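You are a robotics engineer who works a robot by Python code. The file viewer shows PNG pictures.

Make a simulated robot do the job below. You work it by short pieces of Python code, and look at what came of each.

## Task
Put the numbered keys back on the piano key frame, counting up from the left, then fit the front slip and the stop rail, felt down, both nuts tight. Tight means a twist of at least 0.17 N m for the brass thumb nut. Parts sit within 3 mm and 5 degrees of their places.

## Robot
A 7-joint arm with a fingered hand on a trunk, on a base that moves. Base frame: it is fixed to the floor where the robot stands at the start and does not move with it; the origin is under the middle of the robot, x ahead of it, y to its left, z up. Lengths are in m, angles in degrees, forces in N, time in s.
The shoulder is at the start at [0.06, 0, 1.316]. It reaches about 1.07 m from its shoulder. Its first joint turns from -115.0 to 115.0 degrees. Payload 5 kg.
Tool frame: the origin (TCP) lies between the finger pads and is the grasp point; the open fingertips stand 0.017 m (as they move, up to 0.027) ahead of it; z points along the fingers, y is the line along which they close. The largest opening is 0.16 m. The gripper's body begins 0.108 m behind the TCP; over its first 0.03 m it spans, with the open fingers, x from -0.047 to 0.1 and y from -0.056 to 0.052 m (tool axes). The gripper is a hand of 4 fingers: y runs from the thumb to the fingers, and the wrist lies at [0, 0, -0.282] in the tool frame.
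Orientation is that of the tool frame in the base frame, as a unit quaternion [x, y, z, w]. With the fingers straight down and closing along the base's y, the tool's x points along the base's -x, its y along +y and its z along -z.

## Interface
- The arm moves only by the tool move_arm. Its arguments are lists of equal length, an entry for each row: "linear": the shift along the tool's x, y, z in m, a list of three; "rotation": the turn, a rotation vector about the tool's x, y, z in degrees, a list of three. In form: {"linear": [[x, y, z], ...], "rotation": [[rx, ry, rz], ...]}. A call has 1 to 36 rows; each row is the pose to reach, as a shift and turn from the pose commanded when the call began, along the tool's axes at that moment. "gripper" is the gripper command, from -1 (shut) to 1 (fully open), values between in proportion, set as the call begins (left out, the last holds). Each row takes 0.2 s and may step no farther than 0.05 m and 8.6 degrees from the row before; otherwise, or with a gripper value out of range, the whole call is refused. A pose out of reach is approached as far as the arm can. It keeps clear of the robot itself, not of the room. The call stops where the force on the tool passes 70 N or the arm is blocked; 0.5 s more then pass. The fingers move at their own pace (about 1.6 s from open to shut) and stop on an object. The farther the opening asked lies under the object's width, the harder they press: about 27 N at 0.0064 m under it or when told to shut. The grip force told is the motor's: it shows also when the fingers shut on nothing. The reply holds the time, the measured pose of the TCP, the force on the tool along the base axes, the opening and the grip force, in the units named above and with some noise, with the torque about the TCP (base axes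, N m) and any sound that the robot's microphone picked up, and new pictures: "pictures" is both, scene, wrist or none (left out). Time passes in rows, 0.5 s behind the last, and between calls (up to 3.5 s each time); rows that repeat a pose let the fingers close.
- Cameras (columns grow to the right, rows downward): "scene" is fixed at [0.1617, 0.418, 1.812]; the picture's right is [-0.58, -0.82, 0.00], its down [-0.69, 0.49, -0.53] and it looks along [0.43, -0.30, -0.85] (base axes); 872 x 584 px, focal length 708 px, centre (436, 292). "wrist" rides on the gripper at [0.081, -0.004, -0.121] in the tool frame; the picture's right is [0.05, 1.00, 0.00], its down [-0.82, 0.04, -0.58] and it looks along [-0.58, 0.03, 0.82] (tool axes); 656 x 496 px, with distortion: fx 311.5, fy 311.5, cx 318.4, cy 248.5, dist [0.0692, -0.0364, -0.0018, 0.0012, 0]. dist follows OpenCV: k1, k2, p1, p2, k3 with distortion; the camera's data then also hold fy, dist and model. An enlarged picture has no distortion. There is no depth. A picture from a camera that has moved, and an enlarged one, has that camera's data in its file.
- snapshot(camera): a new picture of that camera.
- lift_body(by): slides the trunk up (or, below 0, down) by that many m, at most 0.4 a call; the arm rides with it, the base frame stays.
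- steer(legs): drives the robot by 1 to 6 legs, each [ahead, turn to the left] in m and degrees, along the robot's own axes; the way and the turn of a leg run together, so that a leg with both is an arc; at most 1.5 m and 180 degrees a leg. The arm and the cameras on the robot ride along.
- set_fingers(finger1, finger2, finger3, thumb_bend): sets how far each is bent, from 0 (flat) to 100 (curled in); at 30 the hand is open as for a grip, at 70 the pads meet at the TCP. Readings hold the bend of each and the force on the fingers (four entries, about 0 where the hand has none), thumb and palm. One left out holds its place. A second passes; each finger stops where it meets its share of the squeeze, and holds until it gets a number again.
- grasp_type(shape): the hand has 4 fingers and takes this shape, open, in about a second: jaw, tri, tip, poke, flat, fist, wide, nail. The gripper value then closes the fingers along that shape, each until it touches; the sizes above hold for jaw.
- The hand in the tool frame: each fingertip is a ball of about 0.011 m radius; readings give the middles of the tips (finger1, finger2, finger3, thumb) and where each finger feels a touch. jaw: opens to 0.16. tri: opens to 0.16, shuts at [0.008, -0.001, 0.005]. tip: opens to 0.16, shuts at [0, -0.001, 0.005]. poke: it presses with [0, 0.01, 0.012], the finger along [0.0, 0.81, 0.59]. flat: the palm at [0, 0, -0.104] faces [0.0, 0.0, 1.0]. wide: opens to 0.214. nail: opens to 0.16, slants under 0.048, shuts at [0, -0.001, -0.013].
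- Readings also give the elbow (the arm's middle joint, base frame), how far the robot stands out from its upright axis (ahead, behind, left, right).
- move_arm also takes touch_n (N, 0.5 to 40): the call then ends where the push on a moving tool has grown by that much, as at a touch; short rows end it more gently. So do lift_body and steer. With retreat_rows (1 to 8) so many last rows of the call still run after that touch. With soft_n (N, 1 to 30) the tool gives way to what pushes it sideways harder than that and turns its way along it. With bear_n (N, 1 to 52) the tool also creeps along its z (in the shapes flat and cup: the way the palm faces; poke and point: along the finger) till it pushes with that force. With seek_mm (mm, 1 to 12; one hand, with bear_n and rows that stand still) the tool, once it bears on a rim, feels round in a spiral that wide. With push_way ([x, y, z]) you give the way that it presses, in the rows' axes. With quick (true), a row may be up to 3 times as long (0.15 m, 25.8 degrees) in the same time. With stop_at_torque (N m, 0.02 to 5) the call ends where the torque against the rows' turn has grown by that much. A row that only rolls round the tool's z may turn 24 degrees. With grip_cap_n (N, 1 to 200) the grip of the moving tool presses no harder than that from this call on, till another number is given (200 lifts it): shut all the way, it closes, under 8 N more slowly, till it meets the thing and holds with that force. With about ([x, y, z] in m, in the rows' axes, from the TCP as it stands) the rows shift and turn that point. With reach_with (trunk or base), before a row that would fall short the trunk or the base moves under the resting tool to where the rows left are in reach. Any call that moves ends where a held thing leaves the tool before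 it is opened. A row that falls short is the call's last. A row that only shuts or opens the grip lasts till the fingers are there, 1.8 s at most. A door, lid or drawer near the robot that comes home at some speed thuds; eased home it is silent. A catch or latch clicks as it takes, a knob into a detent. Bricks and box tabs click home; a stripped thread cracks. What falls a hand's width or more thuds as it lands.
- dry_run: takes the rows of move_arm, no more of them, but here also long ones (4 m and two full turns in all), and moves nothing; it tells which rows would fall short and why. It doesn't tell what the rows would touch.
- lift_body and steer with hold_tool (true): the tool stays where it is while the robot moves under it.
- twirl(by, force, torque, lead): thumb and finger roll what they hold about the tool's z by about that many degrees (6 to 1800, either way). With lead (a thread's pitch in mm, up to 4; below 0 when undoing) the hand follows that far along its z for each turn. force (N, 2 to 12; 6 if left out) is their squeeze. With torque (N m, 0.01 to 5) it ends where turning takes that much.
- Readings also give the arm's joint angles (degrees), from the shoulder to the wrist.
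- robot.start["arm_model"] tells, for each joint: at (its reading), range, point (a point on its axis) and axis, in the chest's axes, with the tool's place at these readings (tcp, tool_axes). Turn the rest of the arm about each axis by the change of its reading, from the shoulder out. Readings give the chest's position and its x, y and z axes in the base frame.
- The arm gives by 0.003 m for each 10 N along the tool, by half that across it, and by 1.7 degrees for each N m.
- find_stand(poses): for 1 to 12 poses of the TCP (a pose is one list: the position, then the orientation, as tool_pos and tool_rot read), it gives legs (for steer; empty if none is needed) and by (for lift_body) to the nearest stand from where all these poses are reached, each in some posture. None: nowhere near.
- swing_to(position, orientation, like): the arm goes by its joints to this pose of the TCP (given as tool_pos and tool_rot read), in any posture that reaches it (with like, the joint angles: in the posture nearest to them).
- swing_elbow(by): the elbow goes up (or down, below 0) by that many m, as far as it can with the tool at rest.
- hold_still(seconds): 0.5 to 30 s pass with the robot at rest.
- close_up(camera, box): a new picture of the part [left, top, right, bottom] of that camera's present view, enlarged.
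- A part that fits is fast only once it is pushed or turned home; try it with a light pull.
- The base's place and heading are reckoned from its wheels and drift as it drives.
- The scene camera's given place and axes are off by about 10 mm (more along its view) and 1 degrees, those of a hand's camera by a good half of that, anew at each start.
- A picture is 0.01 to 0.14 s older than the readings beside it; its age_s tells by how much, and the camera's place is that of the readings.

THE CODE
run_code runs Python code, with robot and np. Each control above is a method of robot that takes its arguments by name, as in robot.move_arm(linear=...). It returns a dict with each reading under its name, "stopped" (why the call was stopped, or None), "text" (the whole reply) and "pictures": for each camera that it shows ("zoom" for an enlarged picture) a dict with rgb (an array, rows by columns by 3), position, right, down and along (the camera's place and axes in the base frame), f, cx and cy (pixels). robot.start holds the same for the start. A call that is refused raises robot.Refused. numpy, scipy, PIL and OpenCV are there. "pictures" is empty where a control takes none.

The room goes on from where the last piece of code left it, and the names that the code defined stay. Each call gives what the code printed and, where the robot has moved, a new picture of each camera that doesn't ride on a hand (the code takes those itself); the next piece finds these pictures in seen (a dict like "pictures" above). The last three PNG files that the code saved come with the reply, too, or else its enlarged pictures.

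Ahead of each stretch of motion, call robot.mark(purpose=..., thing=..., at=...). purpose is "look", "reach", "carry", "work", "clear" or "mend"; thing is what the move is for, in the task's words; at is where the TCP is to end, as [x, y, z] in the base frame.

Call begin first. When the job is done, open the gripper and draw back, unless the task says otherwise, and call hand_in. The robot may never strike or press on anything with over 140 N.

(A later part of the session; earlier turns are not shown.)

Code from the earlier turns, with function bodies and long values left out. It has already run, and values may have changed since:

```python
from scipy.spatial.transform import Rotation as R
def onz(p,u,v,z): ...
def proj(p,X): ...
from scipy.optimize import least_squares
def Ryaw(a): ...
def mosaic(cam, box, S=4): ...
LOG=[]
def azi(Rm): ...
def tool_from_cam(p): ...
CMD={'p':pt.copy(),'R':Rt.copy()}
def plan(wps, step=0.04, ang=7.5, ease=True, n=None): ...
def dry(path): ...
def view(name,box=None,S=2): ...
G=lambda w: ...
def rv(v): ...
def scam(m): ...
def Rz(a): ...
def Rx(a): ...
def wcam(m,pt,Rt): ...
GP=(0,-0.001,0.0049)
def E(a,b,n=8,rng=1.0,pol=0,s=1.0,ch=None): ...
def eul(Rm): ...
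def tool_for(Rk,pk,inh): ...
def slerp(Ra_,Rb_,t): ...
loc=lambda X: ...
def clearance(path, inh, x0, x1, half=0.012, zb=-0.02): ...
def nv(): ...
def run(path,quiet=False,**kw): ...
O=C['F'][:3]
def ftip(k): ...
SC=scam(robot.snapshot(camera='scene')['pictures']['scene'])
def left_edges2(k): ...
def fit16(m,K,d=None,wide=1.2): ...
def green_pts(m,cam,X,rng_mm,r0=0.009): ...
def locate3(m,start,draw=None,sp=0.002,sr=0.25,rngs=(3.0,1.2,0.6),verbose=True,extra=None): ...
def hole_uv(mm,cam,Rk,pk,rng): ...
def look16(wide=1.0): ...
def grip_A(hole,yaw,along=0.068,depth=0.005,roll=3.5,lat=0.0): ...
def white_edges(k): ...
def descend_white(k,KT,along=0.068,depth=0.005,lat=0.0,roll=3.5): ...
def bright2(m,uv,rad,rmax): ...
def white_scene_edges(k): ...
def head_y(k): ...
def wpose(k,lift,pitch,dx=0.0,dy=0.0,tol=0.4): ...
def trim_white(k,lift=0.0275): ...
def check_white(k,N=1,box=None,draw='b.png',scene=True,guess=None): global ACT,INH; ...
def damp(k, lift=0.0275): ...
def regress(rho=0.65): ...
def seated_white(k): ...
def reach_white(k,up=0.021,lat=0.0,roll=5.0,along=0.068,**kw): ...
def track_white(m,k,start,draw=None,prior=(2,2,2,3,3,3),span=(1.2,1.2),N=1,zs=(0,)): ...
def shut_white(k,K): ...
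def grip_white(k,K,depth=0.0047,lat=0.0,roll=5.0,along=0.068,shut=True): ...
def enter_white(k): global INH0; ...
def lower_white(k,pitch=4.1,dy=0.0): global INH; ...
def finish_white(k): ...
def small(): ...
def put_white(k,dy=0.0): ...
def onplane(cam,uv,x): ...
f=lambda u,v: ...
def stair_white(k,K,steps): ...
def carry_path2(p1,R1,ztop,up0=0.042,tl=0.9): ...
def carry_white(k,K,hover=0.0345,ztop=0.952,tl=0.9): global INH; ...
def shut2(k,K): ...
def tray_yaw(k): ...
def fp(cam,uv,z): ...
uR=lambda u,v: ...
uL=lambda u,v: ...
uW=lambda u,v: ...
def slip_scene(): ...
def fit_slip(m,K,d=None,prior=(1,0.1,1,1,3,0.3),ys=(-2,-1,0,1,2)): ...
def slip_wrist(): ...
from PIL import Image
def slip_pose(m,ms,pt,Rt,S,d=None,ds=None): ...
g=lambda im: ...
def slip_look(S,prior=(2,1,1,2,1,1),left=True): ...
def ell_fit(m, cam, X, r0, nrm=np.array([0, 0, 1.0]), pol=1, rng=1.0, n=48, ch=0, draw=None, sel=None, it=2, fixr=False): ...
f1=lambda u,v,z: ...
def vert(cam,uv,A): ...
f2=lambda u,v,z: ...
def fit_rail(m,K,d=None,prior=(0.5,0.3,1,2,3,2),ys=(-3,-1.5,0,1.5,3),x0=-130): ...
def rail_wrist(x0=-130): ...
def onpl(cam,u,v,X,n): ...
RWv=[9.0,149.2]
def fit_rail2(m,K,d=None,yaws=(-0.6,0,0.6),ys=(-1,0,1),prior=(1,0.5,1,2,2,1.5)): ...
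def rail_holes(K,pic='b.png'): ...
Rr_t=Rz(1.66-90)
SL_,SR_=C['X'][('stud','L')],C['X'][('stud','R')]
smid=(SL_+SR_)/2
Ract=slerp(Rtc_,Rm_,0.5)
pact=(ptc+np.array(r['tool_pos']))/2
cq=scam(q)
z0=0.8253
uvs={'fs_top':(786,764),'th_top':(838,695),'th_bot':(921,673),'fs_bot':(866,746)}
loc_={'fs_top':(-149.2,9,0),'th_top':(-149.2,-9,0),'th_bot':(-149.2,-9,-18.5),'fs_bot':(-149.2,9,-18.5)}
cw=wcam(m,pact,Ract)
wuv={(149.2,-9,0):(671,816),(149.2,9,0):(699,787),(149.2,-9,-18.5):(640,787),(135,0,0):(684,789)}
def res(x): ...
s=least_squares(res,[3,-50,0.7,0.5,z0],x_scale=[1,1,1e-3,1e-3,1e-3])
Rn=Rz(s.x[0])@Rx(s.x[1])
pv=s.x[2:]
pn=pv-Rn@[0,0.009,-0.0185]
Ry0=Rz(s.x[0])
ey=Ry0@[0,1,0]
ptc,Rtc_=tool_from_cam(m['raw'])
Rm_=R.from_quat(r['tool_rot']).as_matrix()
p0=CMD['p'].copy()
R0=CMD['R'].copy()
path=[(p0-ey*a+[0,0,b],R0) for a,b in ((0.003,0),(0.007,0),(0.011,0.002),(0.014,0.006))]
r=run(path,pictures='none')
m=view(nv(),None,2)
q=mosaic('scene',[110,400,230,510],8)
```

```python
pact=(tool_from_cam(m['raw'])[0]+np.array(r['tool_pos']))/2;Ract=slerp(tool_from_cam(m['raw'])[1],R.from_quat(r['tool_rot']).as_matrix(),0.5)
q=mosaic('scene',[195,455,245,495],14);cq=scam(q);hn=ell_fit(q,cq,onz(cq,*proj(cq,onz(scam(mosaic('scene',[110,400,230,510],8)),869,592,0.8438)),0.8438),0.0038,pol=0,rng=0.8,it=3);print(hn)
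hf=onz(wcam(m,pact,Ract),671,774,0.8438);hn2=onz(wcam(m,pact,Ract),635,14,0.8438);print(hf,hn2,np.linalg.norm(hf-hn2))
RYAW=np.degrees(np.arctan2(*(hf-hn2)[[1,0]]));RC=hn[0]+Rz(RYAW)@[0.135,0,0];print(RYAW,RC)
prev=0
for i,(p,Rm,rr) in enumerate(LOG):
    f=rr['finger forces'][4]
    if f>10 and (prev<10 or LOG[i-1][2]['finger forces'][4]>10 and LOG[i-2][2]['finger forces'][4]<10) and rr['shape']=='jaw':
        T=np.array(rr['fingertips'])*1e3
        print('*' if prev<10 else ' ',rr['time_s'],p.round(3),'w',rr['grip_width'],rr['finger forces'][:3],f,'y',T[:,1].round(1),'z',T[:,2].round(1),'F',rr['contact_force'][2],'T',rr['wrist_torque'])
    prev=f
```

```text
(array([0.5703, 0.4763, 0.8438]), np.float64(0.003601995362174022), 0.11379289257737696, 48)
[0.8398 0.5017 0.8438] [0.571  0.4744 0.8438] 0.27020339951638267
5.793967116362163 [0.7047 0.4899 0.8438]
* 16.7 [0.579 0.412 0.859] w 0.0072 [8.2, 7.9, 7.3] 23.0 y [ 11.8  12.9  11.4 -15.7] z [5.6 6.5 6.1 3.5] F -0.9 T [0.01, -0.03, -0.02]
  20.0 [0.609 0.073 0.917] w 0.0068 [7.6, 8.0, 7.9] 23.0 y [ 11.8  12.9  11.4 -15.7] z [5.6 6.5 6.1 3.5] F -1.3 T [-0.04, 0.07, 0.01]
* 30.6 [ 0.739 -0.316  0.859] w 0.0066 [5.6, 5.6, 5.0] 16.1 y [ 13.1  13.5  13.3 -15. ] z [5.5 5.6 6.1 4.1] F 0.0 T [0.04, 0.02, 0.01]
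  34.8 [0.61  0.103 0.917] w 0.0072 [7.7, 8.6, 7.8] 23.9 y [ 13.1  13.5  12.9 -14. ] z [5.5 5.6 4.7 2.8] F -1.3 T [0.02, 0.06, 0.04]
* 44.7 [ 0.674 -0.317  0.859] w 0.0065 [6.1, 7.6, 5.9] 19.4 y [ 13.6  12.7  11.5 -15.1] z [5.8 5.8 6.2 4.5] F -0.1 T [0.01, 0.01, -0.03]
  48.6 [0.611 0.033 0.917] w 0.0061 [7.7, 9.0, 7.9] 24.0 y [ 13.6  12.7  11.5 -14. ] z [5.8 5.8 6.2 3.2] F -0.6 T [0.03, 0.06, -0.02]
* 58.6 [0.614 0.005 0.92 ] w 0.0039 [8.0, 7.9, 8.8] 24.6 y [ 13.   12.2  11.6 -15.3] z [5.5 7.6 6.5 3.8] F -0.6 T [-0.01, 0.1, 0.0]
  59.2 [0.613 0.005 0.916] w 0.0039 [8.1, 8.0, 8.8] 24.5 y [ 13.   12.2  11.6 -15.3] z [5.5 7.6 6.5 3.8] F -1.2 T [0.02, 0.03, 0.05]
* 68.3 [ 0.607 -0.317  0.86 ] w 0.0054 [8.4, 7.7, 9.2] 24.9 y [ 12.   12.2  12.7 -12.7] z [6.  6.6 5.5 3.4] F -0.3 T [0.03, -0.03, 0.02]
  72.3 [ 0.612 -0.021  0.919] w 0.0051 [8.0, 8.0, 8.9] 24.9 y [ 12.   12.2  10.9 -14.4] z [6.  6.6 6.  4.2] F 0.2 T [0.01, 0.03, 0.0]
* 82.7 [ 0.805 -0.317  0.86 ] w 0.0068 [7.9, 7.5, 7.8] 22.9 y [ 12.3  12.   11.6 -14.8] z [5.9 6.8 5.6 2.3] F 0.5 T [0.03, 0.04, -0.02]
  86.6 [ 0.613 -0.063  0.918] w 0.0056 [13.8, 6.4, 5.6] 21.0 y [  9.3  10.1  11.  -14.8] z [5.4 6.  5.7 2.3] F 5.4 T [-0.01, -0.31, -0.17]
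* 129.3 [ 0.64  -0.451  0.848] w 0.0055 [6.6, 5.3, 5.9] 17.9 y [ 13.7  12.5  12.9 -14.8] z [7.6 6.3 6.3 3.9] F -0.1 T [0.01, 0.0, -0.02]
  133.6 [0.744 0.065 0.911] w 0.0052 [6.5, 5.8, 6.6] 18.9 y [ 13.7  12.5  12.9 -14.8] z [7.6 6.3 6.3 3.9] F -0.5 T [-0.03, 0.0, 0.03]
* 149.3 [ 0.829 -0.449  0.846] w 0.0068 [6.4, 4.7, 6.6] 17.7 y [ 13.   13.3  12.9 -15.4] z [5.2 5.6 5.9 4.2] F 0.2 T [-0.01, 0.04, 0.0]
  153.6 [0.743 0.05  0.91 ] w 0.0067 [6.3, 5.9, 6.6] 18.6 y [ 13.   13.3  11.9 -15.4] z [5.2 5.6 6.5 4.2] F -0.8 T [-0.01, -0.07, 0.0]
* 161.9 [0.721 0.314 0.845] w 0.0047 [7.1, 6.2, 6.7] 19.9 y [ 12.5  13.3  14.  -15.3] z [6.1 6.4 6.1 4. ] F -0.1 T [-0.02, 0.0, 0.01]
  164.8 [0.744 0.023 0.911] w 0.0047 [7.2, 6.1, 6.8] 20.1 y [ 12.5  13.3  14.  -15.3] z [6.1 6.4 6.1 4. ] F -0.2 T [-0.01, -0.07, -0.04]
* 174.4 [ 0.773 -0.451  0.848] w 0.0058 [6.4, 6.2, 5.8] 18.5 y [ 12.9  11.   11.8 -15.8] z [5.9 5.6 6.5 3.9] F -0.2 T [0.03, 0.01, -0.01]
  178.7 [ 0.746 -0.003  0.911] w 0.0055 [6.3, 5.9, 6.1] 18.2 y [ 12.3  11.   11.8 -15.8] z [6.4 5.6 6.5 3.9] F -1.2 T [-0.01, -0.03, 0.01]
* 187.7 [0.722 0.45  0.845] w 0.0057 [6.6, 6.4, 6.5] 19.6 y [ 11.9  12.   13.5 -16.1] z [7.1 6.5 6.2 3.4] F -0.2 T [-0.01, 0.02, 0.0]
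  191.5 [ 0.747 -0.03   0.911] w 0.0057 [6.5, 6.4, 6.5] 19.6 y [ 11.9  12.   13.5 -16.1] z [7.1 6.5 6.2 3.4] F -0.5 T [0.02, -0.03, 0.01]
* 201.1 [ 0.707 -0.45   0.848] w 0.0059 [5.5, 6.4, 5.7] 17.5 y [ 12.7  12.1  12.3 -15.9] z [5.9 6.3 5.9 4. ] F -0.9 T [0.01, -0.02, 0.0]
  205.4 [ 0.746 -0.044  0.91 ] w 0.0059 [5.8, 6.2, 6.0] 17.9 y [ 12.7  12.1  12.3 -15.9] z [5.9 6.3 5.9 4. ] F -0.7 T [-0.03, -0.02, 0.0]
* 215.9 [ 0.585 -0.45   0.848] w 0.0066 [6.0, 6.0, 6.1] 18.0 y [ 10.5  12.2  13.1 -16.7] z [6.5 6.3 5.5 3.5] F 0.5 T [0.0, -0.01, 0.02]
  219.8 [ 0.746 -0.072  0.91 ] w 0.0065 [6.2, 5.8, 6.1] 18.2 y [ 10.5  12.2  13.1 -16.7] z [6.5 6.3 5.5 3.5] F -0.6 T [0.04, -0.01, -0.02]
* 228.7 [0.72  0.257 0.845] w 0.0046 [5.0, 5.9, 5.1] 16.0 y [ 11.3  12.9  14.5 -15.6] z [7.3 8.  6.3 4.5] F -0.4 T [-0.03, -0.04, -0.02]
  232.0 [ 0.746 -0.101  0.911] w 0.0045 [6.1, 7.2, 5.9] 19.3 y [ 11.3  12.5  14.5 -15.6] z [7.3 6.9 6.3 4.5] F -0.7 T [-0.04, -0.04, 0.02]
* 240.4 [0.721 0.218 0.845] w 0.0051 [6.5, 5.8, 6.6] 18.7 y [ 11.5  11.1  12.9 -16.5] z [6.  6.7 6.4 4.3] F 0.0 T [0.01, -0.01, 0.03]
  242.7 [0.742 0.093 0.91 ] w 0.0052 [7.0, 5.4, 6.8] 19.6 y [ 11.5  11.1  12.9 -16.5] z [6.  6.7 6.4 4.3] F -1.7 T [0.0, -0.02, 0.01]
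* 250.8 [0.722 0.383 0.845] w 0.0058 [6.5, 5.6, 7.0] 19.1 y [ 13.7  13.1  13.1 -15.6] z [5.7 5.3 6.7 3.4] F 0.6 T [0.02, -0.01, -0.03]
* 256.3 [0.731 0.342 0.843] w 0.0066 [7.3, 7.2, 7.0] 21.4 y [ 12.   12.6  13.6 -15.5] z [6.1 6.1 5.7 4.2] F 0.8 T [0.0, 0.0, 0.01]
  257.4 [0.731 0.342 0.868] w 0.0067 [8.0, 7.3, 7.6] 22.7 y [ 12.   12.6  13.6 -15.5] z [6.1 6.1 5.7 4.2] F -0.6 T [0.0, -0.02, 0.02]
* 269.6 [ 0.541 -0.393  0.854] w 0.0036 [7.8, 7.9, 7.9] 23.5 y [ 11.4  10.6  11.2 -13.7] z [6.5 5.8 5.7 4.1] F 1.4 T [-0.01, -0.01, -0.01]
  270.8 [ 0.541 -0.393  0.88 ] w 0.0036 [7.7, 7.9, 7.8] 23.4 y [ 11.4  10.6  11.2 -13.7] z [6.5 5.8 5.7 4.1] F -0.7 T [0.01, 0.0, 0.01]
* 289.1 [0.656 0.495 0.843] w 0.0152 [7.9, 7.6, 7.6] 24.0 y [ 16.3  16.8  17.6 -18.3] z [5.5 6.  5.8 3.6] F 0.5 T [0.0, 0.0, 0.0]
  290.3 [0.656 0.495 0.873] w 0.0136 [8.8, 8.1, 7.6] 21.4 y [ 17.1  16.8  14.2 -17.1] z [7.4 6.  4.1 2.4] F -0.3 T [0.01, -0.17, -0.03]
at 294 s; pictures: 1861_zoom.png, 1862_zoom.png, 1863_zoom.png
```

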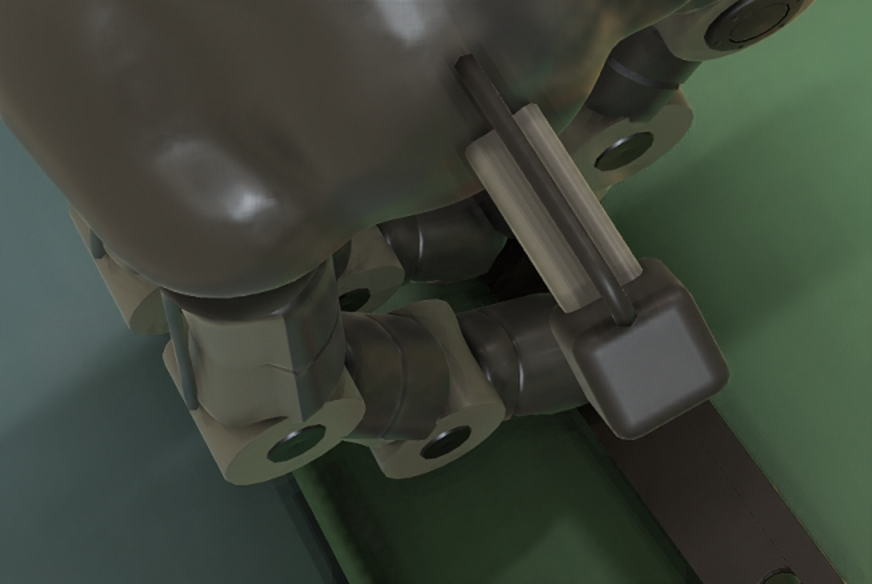

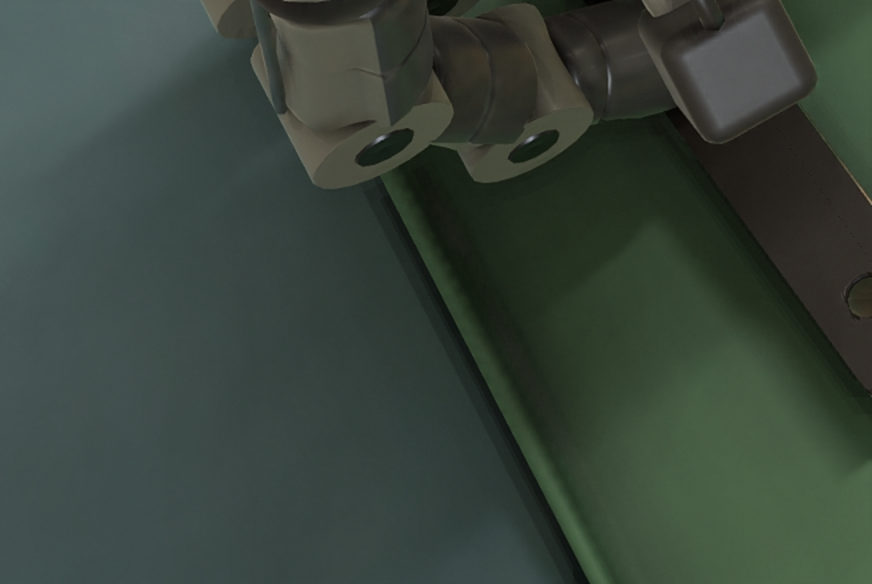

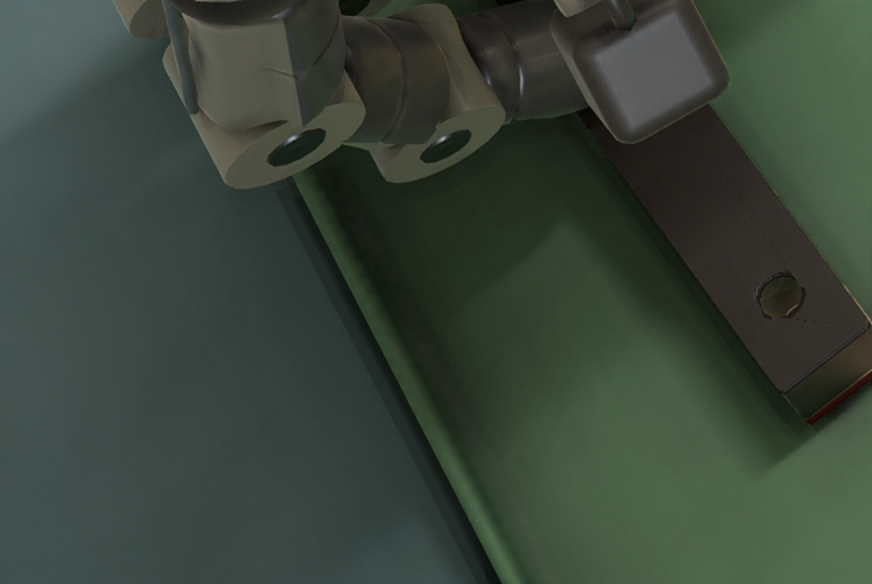

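```python
ALONG=0.0;ROLL=2.5
def rail_wrist(x0=None):
    W,L=RWv;a=ALONG*1e3
    return [E((a-82,W,-0.2),(a-37,W,-0.2),10,0.8,0,1),E((a-82,-W,-0.2),(a-17,-W,-0.2),12,0.6,0,1.5),E((a+68,W,-0.2),(L,W,-0.2),14,0.8,0,1),E((a+68,-W,-0.2),(L,-W,-0.2),14,0.6,0,1.5),E((L,W,-0.3),(L,-W,-0.3),6,1.5,0,1)]
e=np.array([0.0008,0.0014,0.0004])
p1,R1=grip_A(RC,RYAW,ALONG,-0.014,ROLL,0);p1=p1-e
path=plan([((CMD['p']+p1)/2+[0,0,0.004],slerp(CMD['R'],R1,0.55)),(p1,R1)],step=0.025);dry(path)
robot.mark(purpose='mend',thing='stop rail',at=[float(v) for v in p1-[0,0,0.019]])
r=run(path,gripper=G(0.025),pictures='none');print(r['fingertips'],r['joint angles'])
m=view(nv(),None,2);d=g(m['rgb'])
Rb,pb,inf=fit_rail2(m,(CMD['R'].T@Rz(RYAW),CMD['R'].T@(RC-CMD['p']-e)),d,ys=(-2,-1,0,1,2));print(pb*1e3,eul(Ryaw(180).T@Rb),inf,Rb.T@(GP-pb)*1e3);Image.fromarray(d).save('a.png')
print('arm error',(RC-(CMD['p']+CMD['R']@pb))*1e3)
```

```text
4 every row is in reach
fingertips at the last pose, as now bent (base frame): [[0.673, 0.491, 0.857], [0.703, 0.498, 0.857], [0.733, 0.499, 0.858], [0.705, 0.481, 0.859]]
t 295.4 cmd [0.7038 0.4893 0.8623] -174.21 rows 4 pos [0.7039, 0.4896, 0.8617] F [-0.3, -0.6, -0.1] T [0.0, -0.05, 0.0] w 0.0255 ff [0.0, 0.0, 0.0, 0.1, 0.1, 0.0] J7 -58.5 {}
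[[0.03, 0.0234, 0.0062], [-0.0006, 0.0229, 0.0065], [-0.0302, 0.0233, 0.0063], [-0.0003, -0.0257, 0.0045]] [-60.8, 88.4, 23.0, 39.0, -43.2, 63.5, -58.5]
v163 cam-derived tool [0.7037 0.4891 0.8613] diff mm [-0.0418 -0.1939 -1.0049] rot diff [-0.0406  0.0127 -0.1868] (1007, 1328, 3) 636.4
[-1.6552 -2.6362 15.8999] [-0.717   0.4514  0.3514] {'inl': 0.9423076923076923, 'n': 52, 'per': [(49, 52)], 'sd': array([1.72, 0.24, 0.03, 1.19, 0.05, 0.45]), 'd': array([ 1.55,  0.09,  0.02,  1.68, -0.06,  0.25])} [-1.7318  1.5087 11.0063]
arm error [-0.9634  2.3818 -2.5392]
at 295 s; pictures: scene, a.png
```

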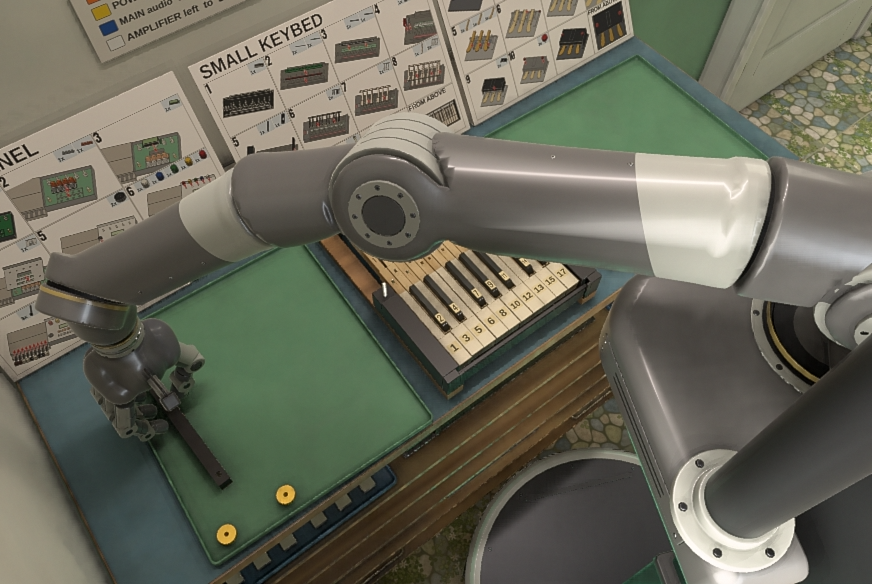

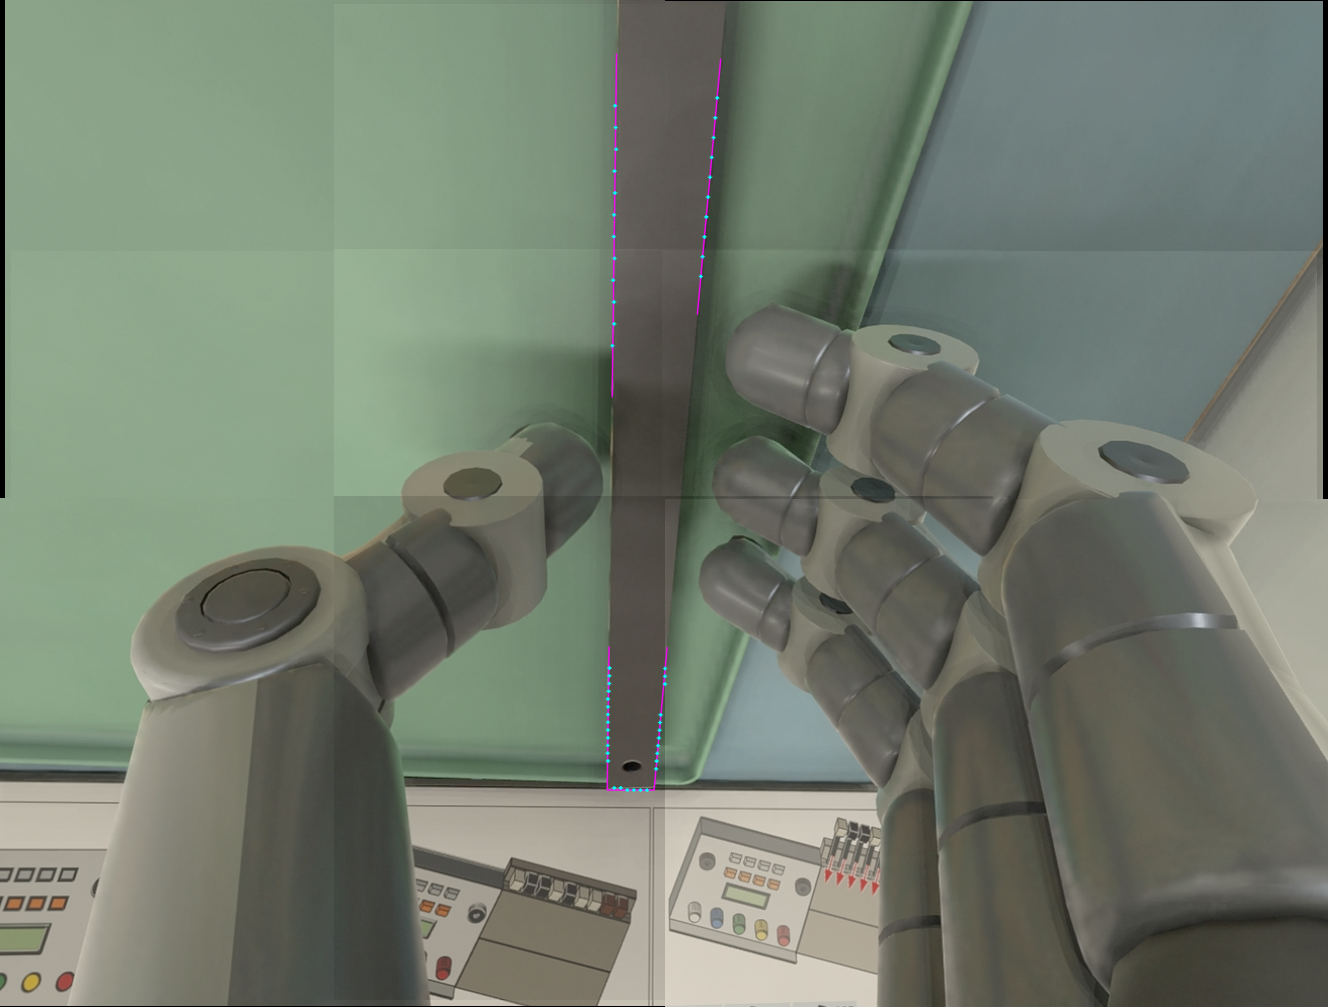

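```python
p0=CMD['p'].copy();R1=Rz(0.35)@CMD['R'];p1=p0+Rz(RYAW)@[0.0003,-0.0012,0]
path=[(p1-[0,0,dz],R1) for dz in (0.007,0.013,0.017,0.019,0.020)]
r=run(path,touch_n=4,pictures='none');print(r['fingertips'],r.get('touch'))
m=view(nv(),None,2);d=g(m['rgb'])
Kg=(CMD['R'].T@Rz(RYAW+0.35),np.array([-0.001,-0.001,-0.002]))
Rb,pb,inf=fit_rail2(m,Kg,d,ys=(-2,-1,0,1,2));print(pb*1e3,eul(Ryaw(180).T@Rb),inf,Rb.T@(GP-pb)*1e3);Image.fromarray(d).save('a.png')
```

```text
t 296.7 cmd [0.7042 0.4881 0.8423] -173.86 rows 5 pos [0.7051, 0.4869, 0.8431] F [0.3, 0.9, 1.2] T [-0.04, 0.01, 0.02] w 0.0254 ff [0.0, 0.0, 0.0, 0.1, 1.7, 0.0] J7 -59.7 {}
[[0.03, 0.0234, 0.0062], [-0.0006, 0.0229, 0.0065], [-0.0302, 0.0233, 0.0063], [-0.0003, -0.0257, 0.0045]] [None, None, None, [0.0006, -0.0272, 0.0175]]
v164 cam-derived tool [0.704  0.4868 0.8426] diff mm [-0.2056 -1.2993  0.272 ] rot diff [-0.0644 -0.1195 -0.1198] (1007, 1328, 3) 636.4
[ 0.0154 -0.1458 -1.532 ] [-2.5433  0.1445 -0.1965] {'inl': 0.9615384615384616, 'n': 52, 'per': [(50, 52)], 'sd': array([0.61, 0.18, 0.03, 1.03, 0.05, 0.33]), 'd': array([-0.03, -0.01, -0.  , -0.09, -0.  ,  0.02])} [ 0.0346 -0.5679 -6.4635]
at 297 s; pictures: scene, a.png
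```

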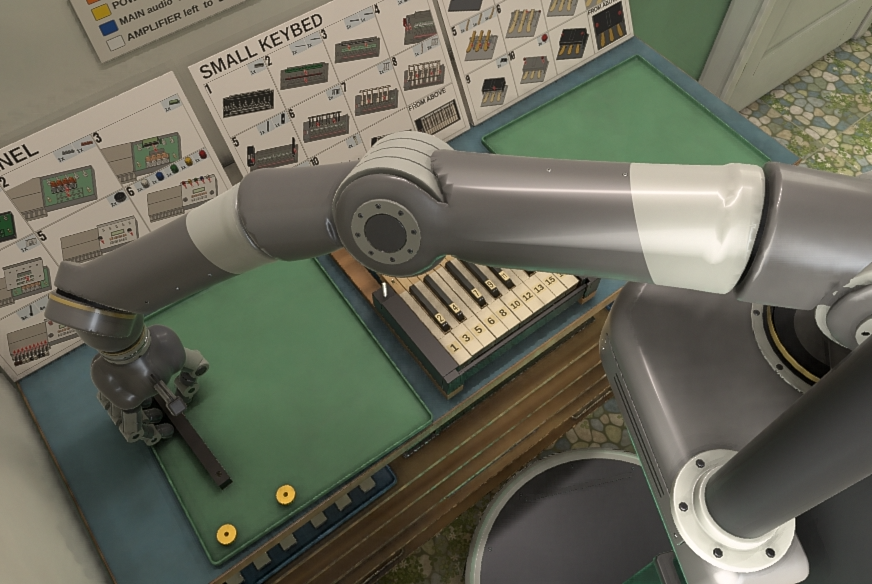

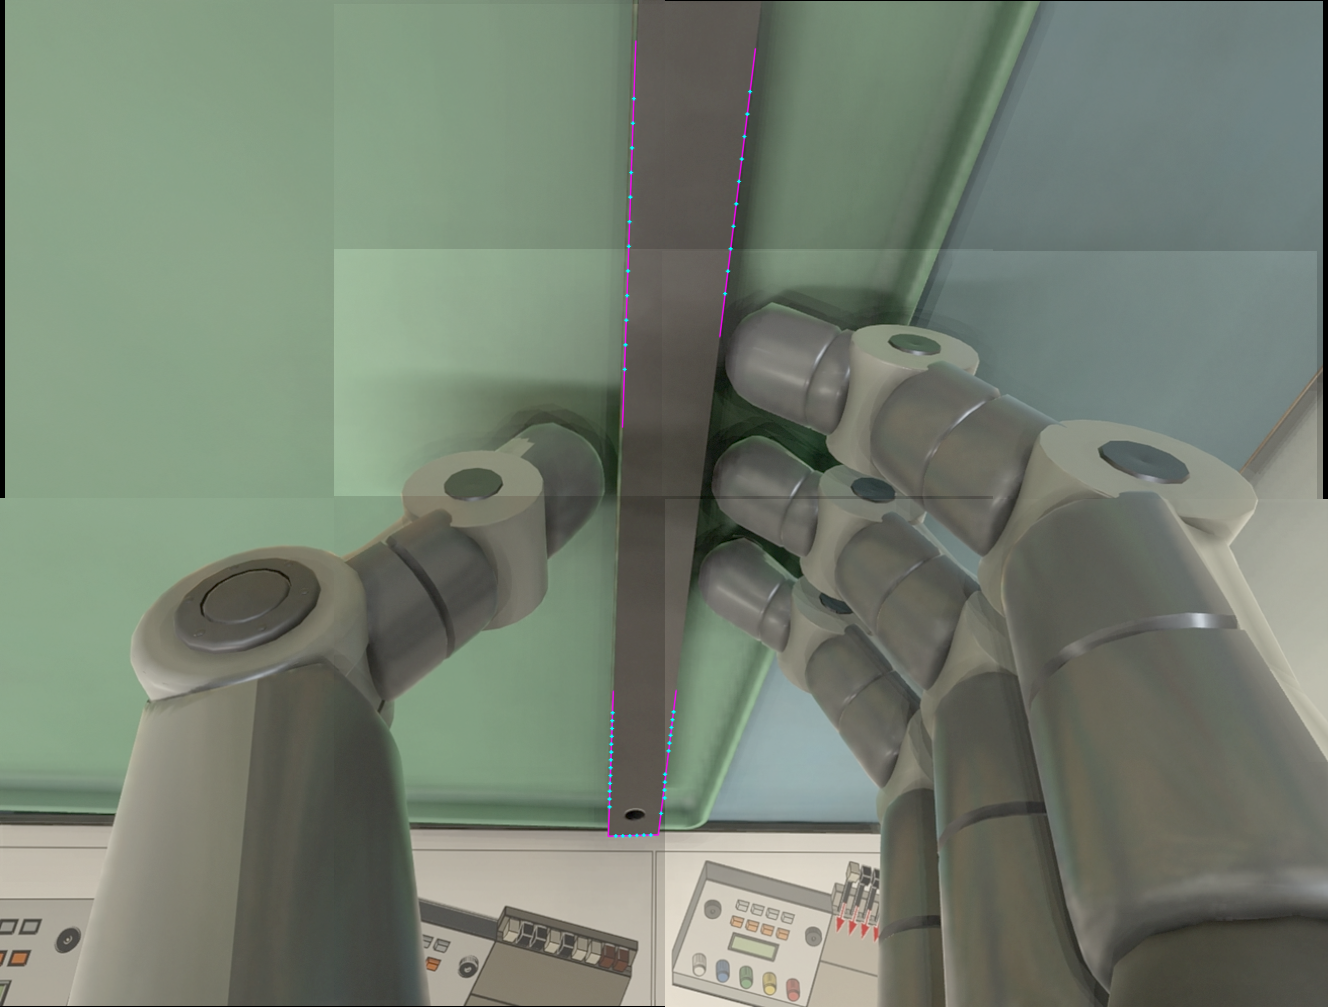

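```python
r=run([(CMD['p']+[0,0.0002,-0.0008],CMD['R'])]*2,gripper=-1,pictures='none');print(r['fingertips'],r.get('touch'))
m=view(nv(),None,2);d=g(m['rgb'])
Rb,pb,inf=fit_rail2(m,(Rb,pb+[0,-0.0006,-0.0005]),d);print(pb*1e3,eul(Ryaw(180).T@Rb),inf,Rb.T@(GP-pb)*1e3);Image.fromarray(d).save('a.png');KR=(Rb,pb)
```

```text
t 298.0 cmd [0.7042 0.4883 0.8415] -173.86 rows 2 pos [0.7032, 0.4871, 0.8429] F [0.2, -2.4, 3.5] T [-0.07, 0.01, -0.01] w 0.0143 ff [7.8, 7.5, 7.6, 0.0, 26.0, 0.1] J7 -59.8 {}
[[0.03, 0.0153, 0.0066], [-0.0007, 0.0159, 0.006], [-0.0313, 0.0156, 0.0055], [-0.0002, -0.0202, 0.004]] [[0.0303, 0.0069, 0.0056], [0.0005, 0.0083, 0.0046], [-0.0299, 0.0087, 0.0052], [0.0003, -0.0118, 0.006]]
v165 cam-derived tool [0.7045 0.4859 0.8433] diff mm [ 0.3114 -2.4114  1.7632] rot diff [-0.0898 -0.047  -0.0185] (1007, 1328, 3) 636.4
[ 0.3321 -1.691  -2.0929] [-3.7191  0.1572  0.5572] {'inl': 0.9803921568627451, 'n': 51, 'per': [(50, 51)], 'sd': array([0.62, 0.18, 0.03, 1.03, 0.05, 0.33]), 'd': array([-0.27, -0.  , -0.  , -0.13, -0.  ,  0.06])} [ 0.358   1.1398 -6.9326]
at 298 s; pictures: scene, a.png
```

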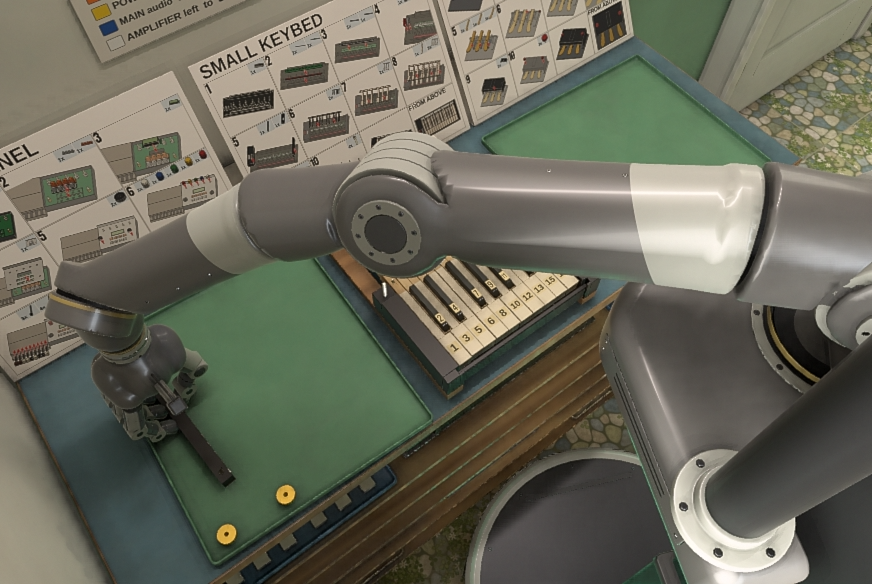

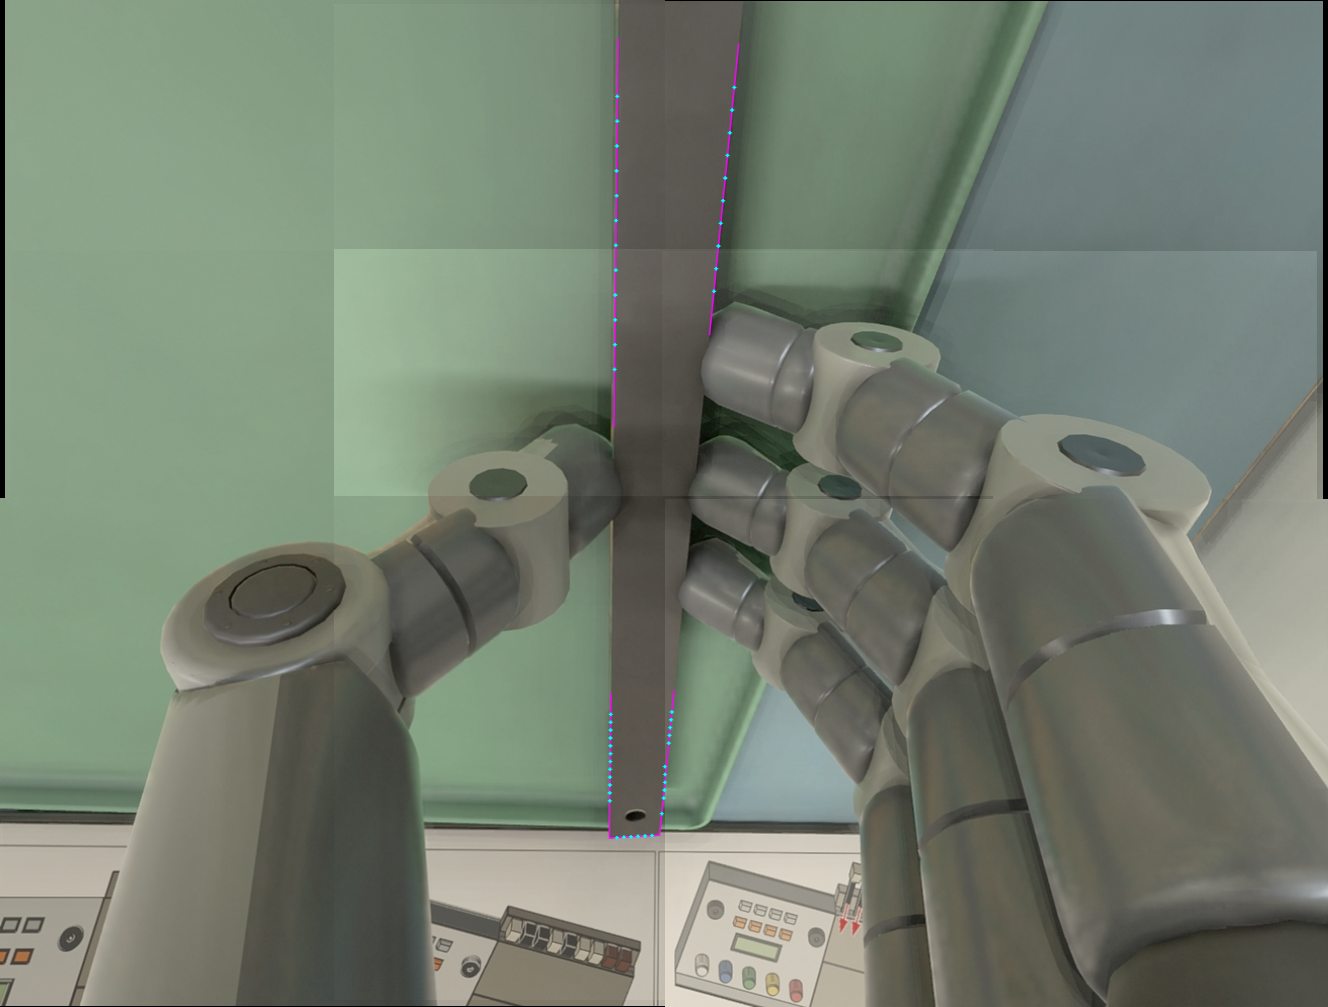

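```python
pT,RT=tool_for(Rr_t,np.r_[smid[:2],O[2]+0.053],KR)
robot.mark(purpose='carry',thing='stop rail',at=[float(v) for v in pT])
p0=CMD['p'].copy();R0=CMD['R'].copy()
r=run([(p0+[0,0,dz],R0) for dz in (0.002,0.006,0.012)],pictures='none');print(r['fingertips'],r.get('touch'))
m=view(nv(),None,2);d=g(m['rgb'])
Rb,pb,inf=fit_rail2(m,KR,d);print(pb*1e3,eul(Ryaw(180).T@Rb),inf,Rb.T@(GP-pb)*1e3);Image.fromarray(d).save('a.png');KR1=(Rb,pb)
```

```text
t 299.1 cmd [0.7042 0.4883 0.8535] -173.86 rows 3 pos [0.7037, 0.487, 0.8531] F [0.2, -0.2, 0.9] T [0.03, 0.01, -0.02] w 0.0143 ff [8.0, 7.5, 7.7, 0.0, 23.1, 0.1] J7 -59.1 {}
[[0.03, 0.0153, 0.0066], [-0.0007, 0.0159, 0.006], [-0.0313, 0.0156, 0.0055], [-0.0002, -0.0202, 0.004]] [[0.0294, 0.0065, 0.0065], [0.0001, 0.0085, 0.0057], [-0.0304, 0.0083, 0.0046], [-0.0007, -0.0098, 0.004]]
v166 cam-derived tool [0.7043 0.4878 0.8536] diff mm [ 0.1087 -0.5437  0.014 ] rot diff [ 0.0507 -0.0531  0.0328] (1007, 1328, 3) 636.4
[-0.1559 -1.689  -2.0277] [-4.1221  0.181   0.55  ] {'inl': 0.9622641509433962, 'n': 53, 'per': [(51, 53)], 'sd': array([0.61, 0.18, 0.03, 0.99, 0.05, 0.33]), 'd': array([-0.1 ,  0.02,  0.  ,  0.06,  0.  ,  0.01])} [-0.1274  1.1867 -6.8606]
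at 299 s; pictures: scene, a.png
```

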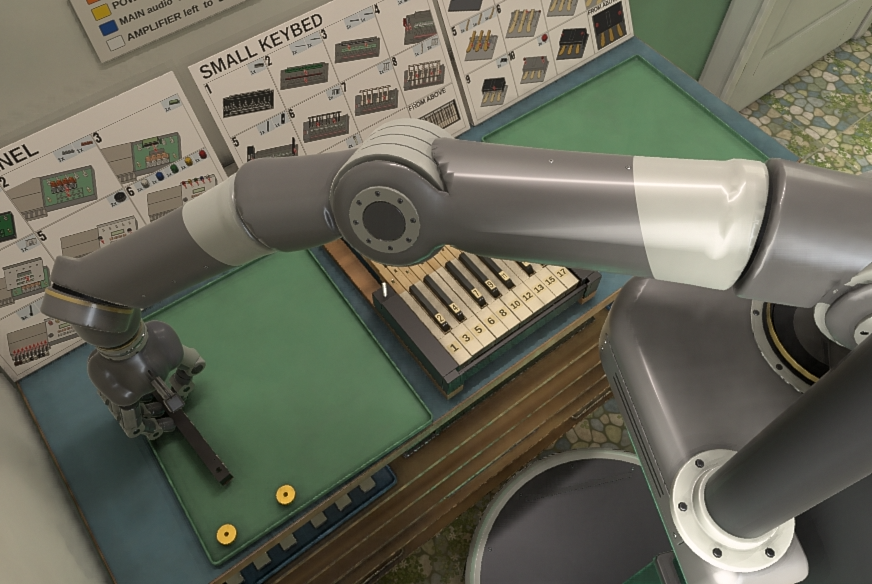

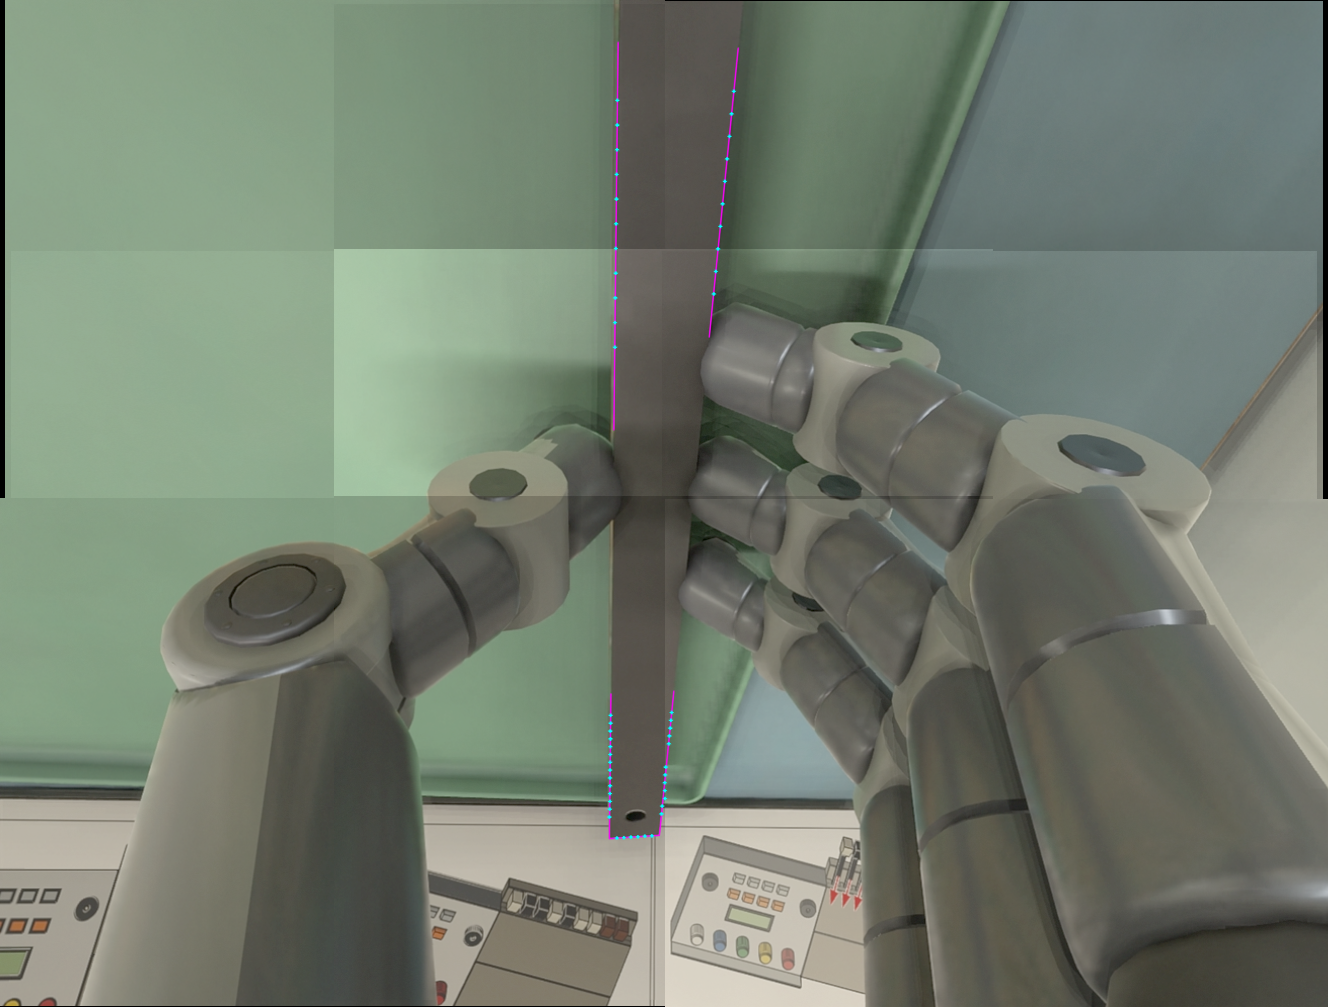

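```python
Kc=(KR1[0],KR1[1]+[-0.0008,0,0.0008])
pH,RH=tool_for(Rr_t,np.r_[smid[:2],O[2]+0.0536+0.0185+0.0045],Kc);pH=pH-np.array([-0.0005,0.0008,0.0005])
p0=CMD['p'].copy();R0=CMD['R'].copy();dd=pH-p0;dd[2]=0;zt=pH[2]+0.014
w=[(p0+[-0.002,-0.004,0.022],R0),(np.r_[(p0+dd*0.16)[:2],zt-0.028],slerp(R0,RH,0.10)),(np.r_[(p0+dd*0.36)[:2],zt],slerp(R0,RH,0.36)),(np.r_[(p0+dd*0.92)[:2],zt],slerp(R0,RH,0.97)),(pH+[0,0,0.006],RH),(pH,RH)]
path=plan(w,step=0.036,ang=7.0);clearance(path,Kc,-0.149,0.149,half=0.009,zb=-0.0185);dry(path)
for p,Rm in path: print(p.round(3),round(azi(Rm)),[loc(p+Rm@(Kc[1]+Kc[0]@[x,0,-0.0185])) for x in(-0.149,0.149)])
```

```text
stud gap 4.0 mm, board gap 47 mm
18 every row is in reach
fingertips at the last pose, as now bent (base frame): [[0.68, 0.039, 0.925], [0.681, 0.009, 0.925], [0.682, -0.021, 0.925], [0.645, 0.008, 0.925]]
[0.702 0.485 0.873] -174 [array([-108. ,  459.4,    1. ]), array([188.8, 485.6,   0.1])]
[0.7   0.464 0.895] -177 [array([-111.3,  447.4,   22.5]), array([186.6, 454.9,  22. ])]
[0.699 0.428 0.91 ] 179 [array([-114. ,  421.4,   38. ]), array([183.7, 408.3,  37.7])]
[0.697 0.398 0.922] 173 [array([-115.7,  405.5,   49.2]), array([179.5, 364.4,  49.3])]
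[0.695 0.372 0.932] 166 [array([-115.3,  396.9,   59.5]), array([173. , 321.2,  60. ])]
[0.693 0.346 0.94 ] 160 [array([-113. ,  388.3,   67.4]), array([164.3, 279.2,  68.3])]
[0.69  0.32  0.944] 153 [array([-108.9,  377.8,   71. ]), array([153.7, 236.8,  72.1])]
[0.688 0.291 0.944] 146 [array([-103. ,  364.3,   71. ]), array([141. , 193.4,  72.3])]
[0.686 0.262 0.944] 139 [array([-95.6, 348.7,  70.9]), array([126.6, 150.2,  72.4])]
[0.683 0.231 0.944] 133 [array([-86.7, 330.9,  70.9]), array([110.5, 107.5,  72.4])]
[0.681 0.2   0.944] 126 [array([-76.5, 310.9,  70.9]), array([93. , 65.8, 72.3])]
[0.678 0.168 0.944] 119 [array([-65.2, 288.5,  71. ]), array([74.3, 25.2, 72.3])]
[0.675 0.136 0.944] 112 [array([-52.9, 263.9,  71.1]), array([ 54.5, -14.1,  72.2])]
[0.673 0.103 0.944] 105 [array([-39.9, 236.9,  71.2]), array([ 34. , -51.7,  72. ])]
[0.67  0.071 0.944] 99 [array([-26.4, 207.8,  71.4]), array([ 13. , -87.6,  71.8])]
[0.667 0.036 0.944] 93 [array([-16.1, 174.2,  71. ]), array([  -5.2, -123.6,   71.1])]
[0.665 0.01  0.938] 91 [array([-14.4, 149.1,  65.3]), array([ -12.7, -148.9,   65.3])]
[0.665 0.009 0.93 ] 91 [array([-13.6, 148.2,  57.6]), array([ -13.6, -149.8,   57.6])]
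at 299 s; pictures: scene
```

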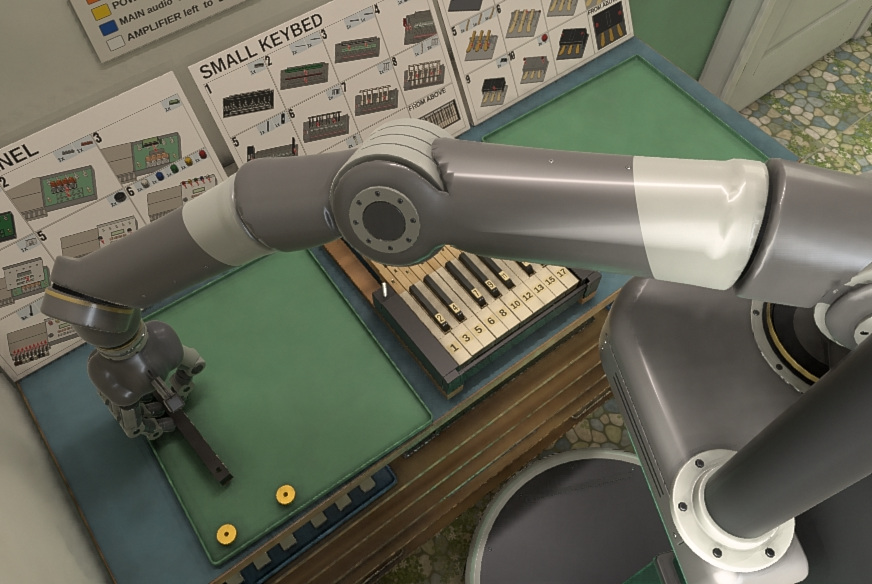

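```python
robot.mark(purpose='carry',thing='stop rail',at=[float(v) for v in pT])
r=run(path,pictures='none');print(r['joint angles'])
m=view(nv(),None,2);d=g(m['rgb'])
Rb,pb,inf=fit_rail2(m,KR1,d);print(pb*1e3,eul(Ryaw(180).T@Rb),inf,Rb.T@(GP-pb)*1e3);Image.fromarray(d).save('a.png');KR1=(Rb,pb)
def ends():
    out=[]
    for S_ in (SL_,SR_):
        u=proj(SC,S_);out.append(mosaic('scene',[u[0]-27,u[1]-24,u[0]+27,u[1]+16],14))
    return out
eL,eR=ends();Image.fromarray(np.hstack([g(eL['rgb'][:580]),g(eR['rgb'][:580])])).save('b.png')
```

```text
t 303.2 cmd [0.665  0.0093 0.9301] 91.1 rows 18 pos [0.6659, 0.0089, 0.9307] F [0.3, -0.7, 0.1] T [-0.01, 0.02, 0.01] w 0.0141 ff [7.8, 7.4, 7.5, 0.0, 22.8, 0.0] J7 12.9 {}
[-28.8, 49.0, 1.5, 116.9, -13.1, 12.3, 12.9]
v167 cam-derived tool [0.6638 0.0087 0.931 ] diff mm [-1.2633 -0.6518  0.8125] rot diff [-0.338   0.3653  0.0599] (1007, 1328, 3) 636.4
[  4.5364  -2.9497 -13.1792] [-3.45    3.3827  1.001 ] {'inl': 0.9811320754716981, 'n': 53, 'per': [(52, 53)], 'sd': array([0.59, 0.19, 0.03, 1.05, 0.06, 0.36]), 'd': array([ 0.14,  0.  ,  0.  , -0.31, -0.03,  0.14])} [  5.6286   2.9366 -17.6333]
at 303 s; pictures: scene, a.png, b.png
```

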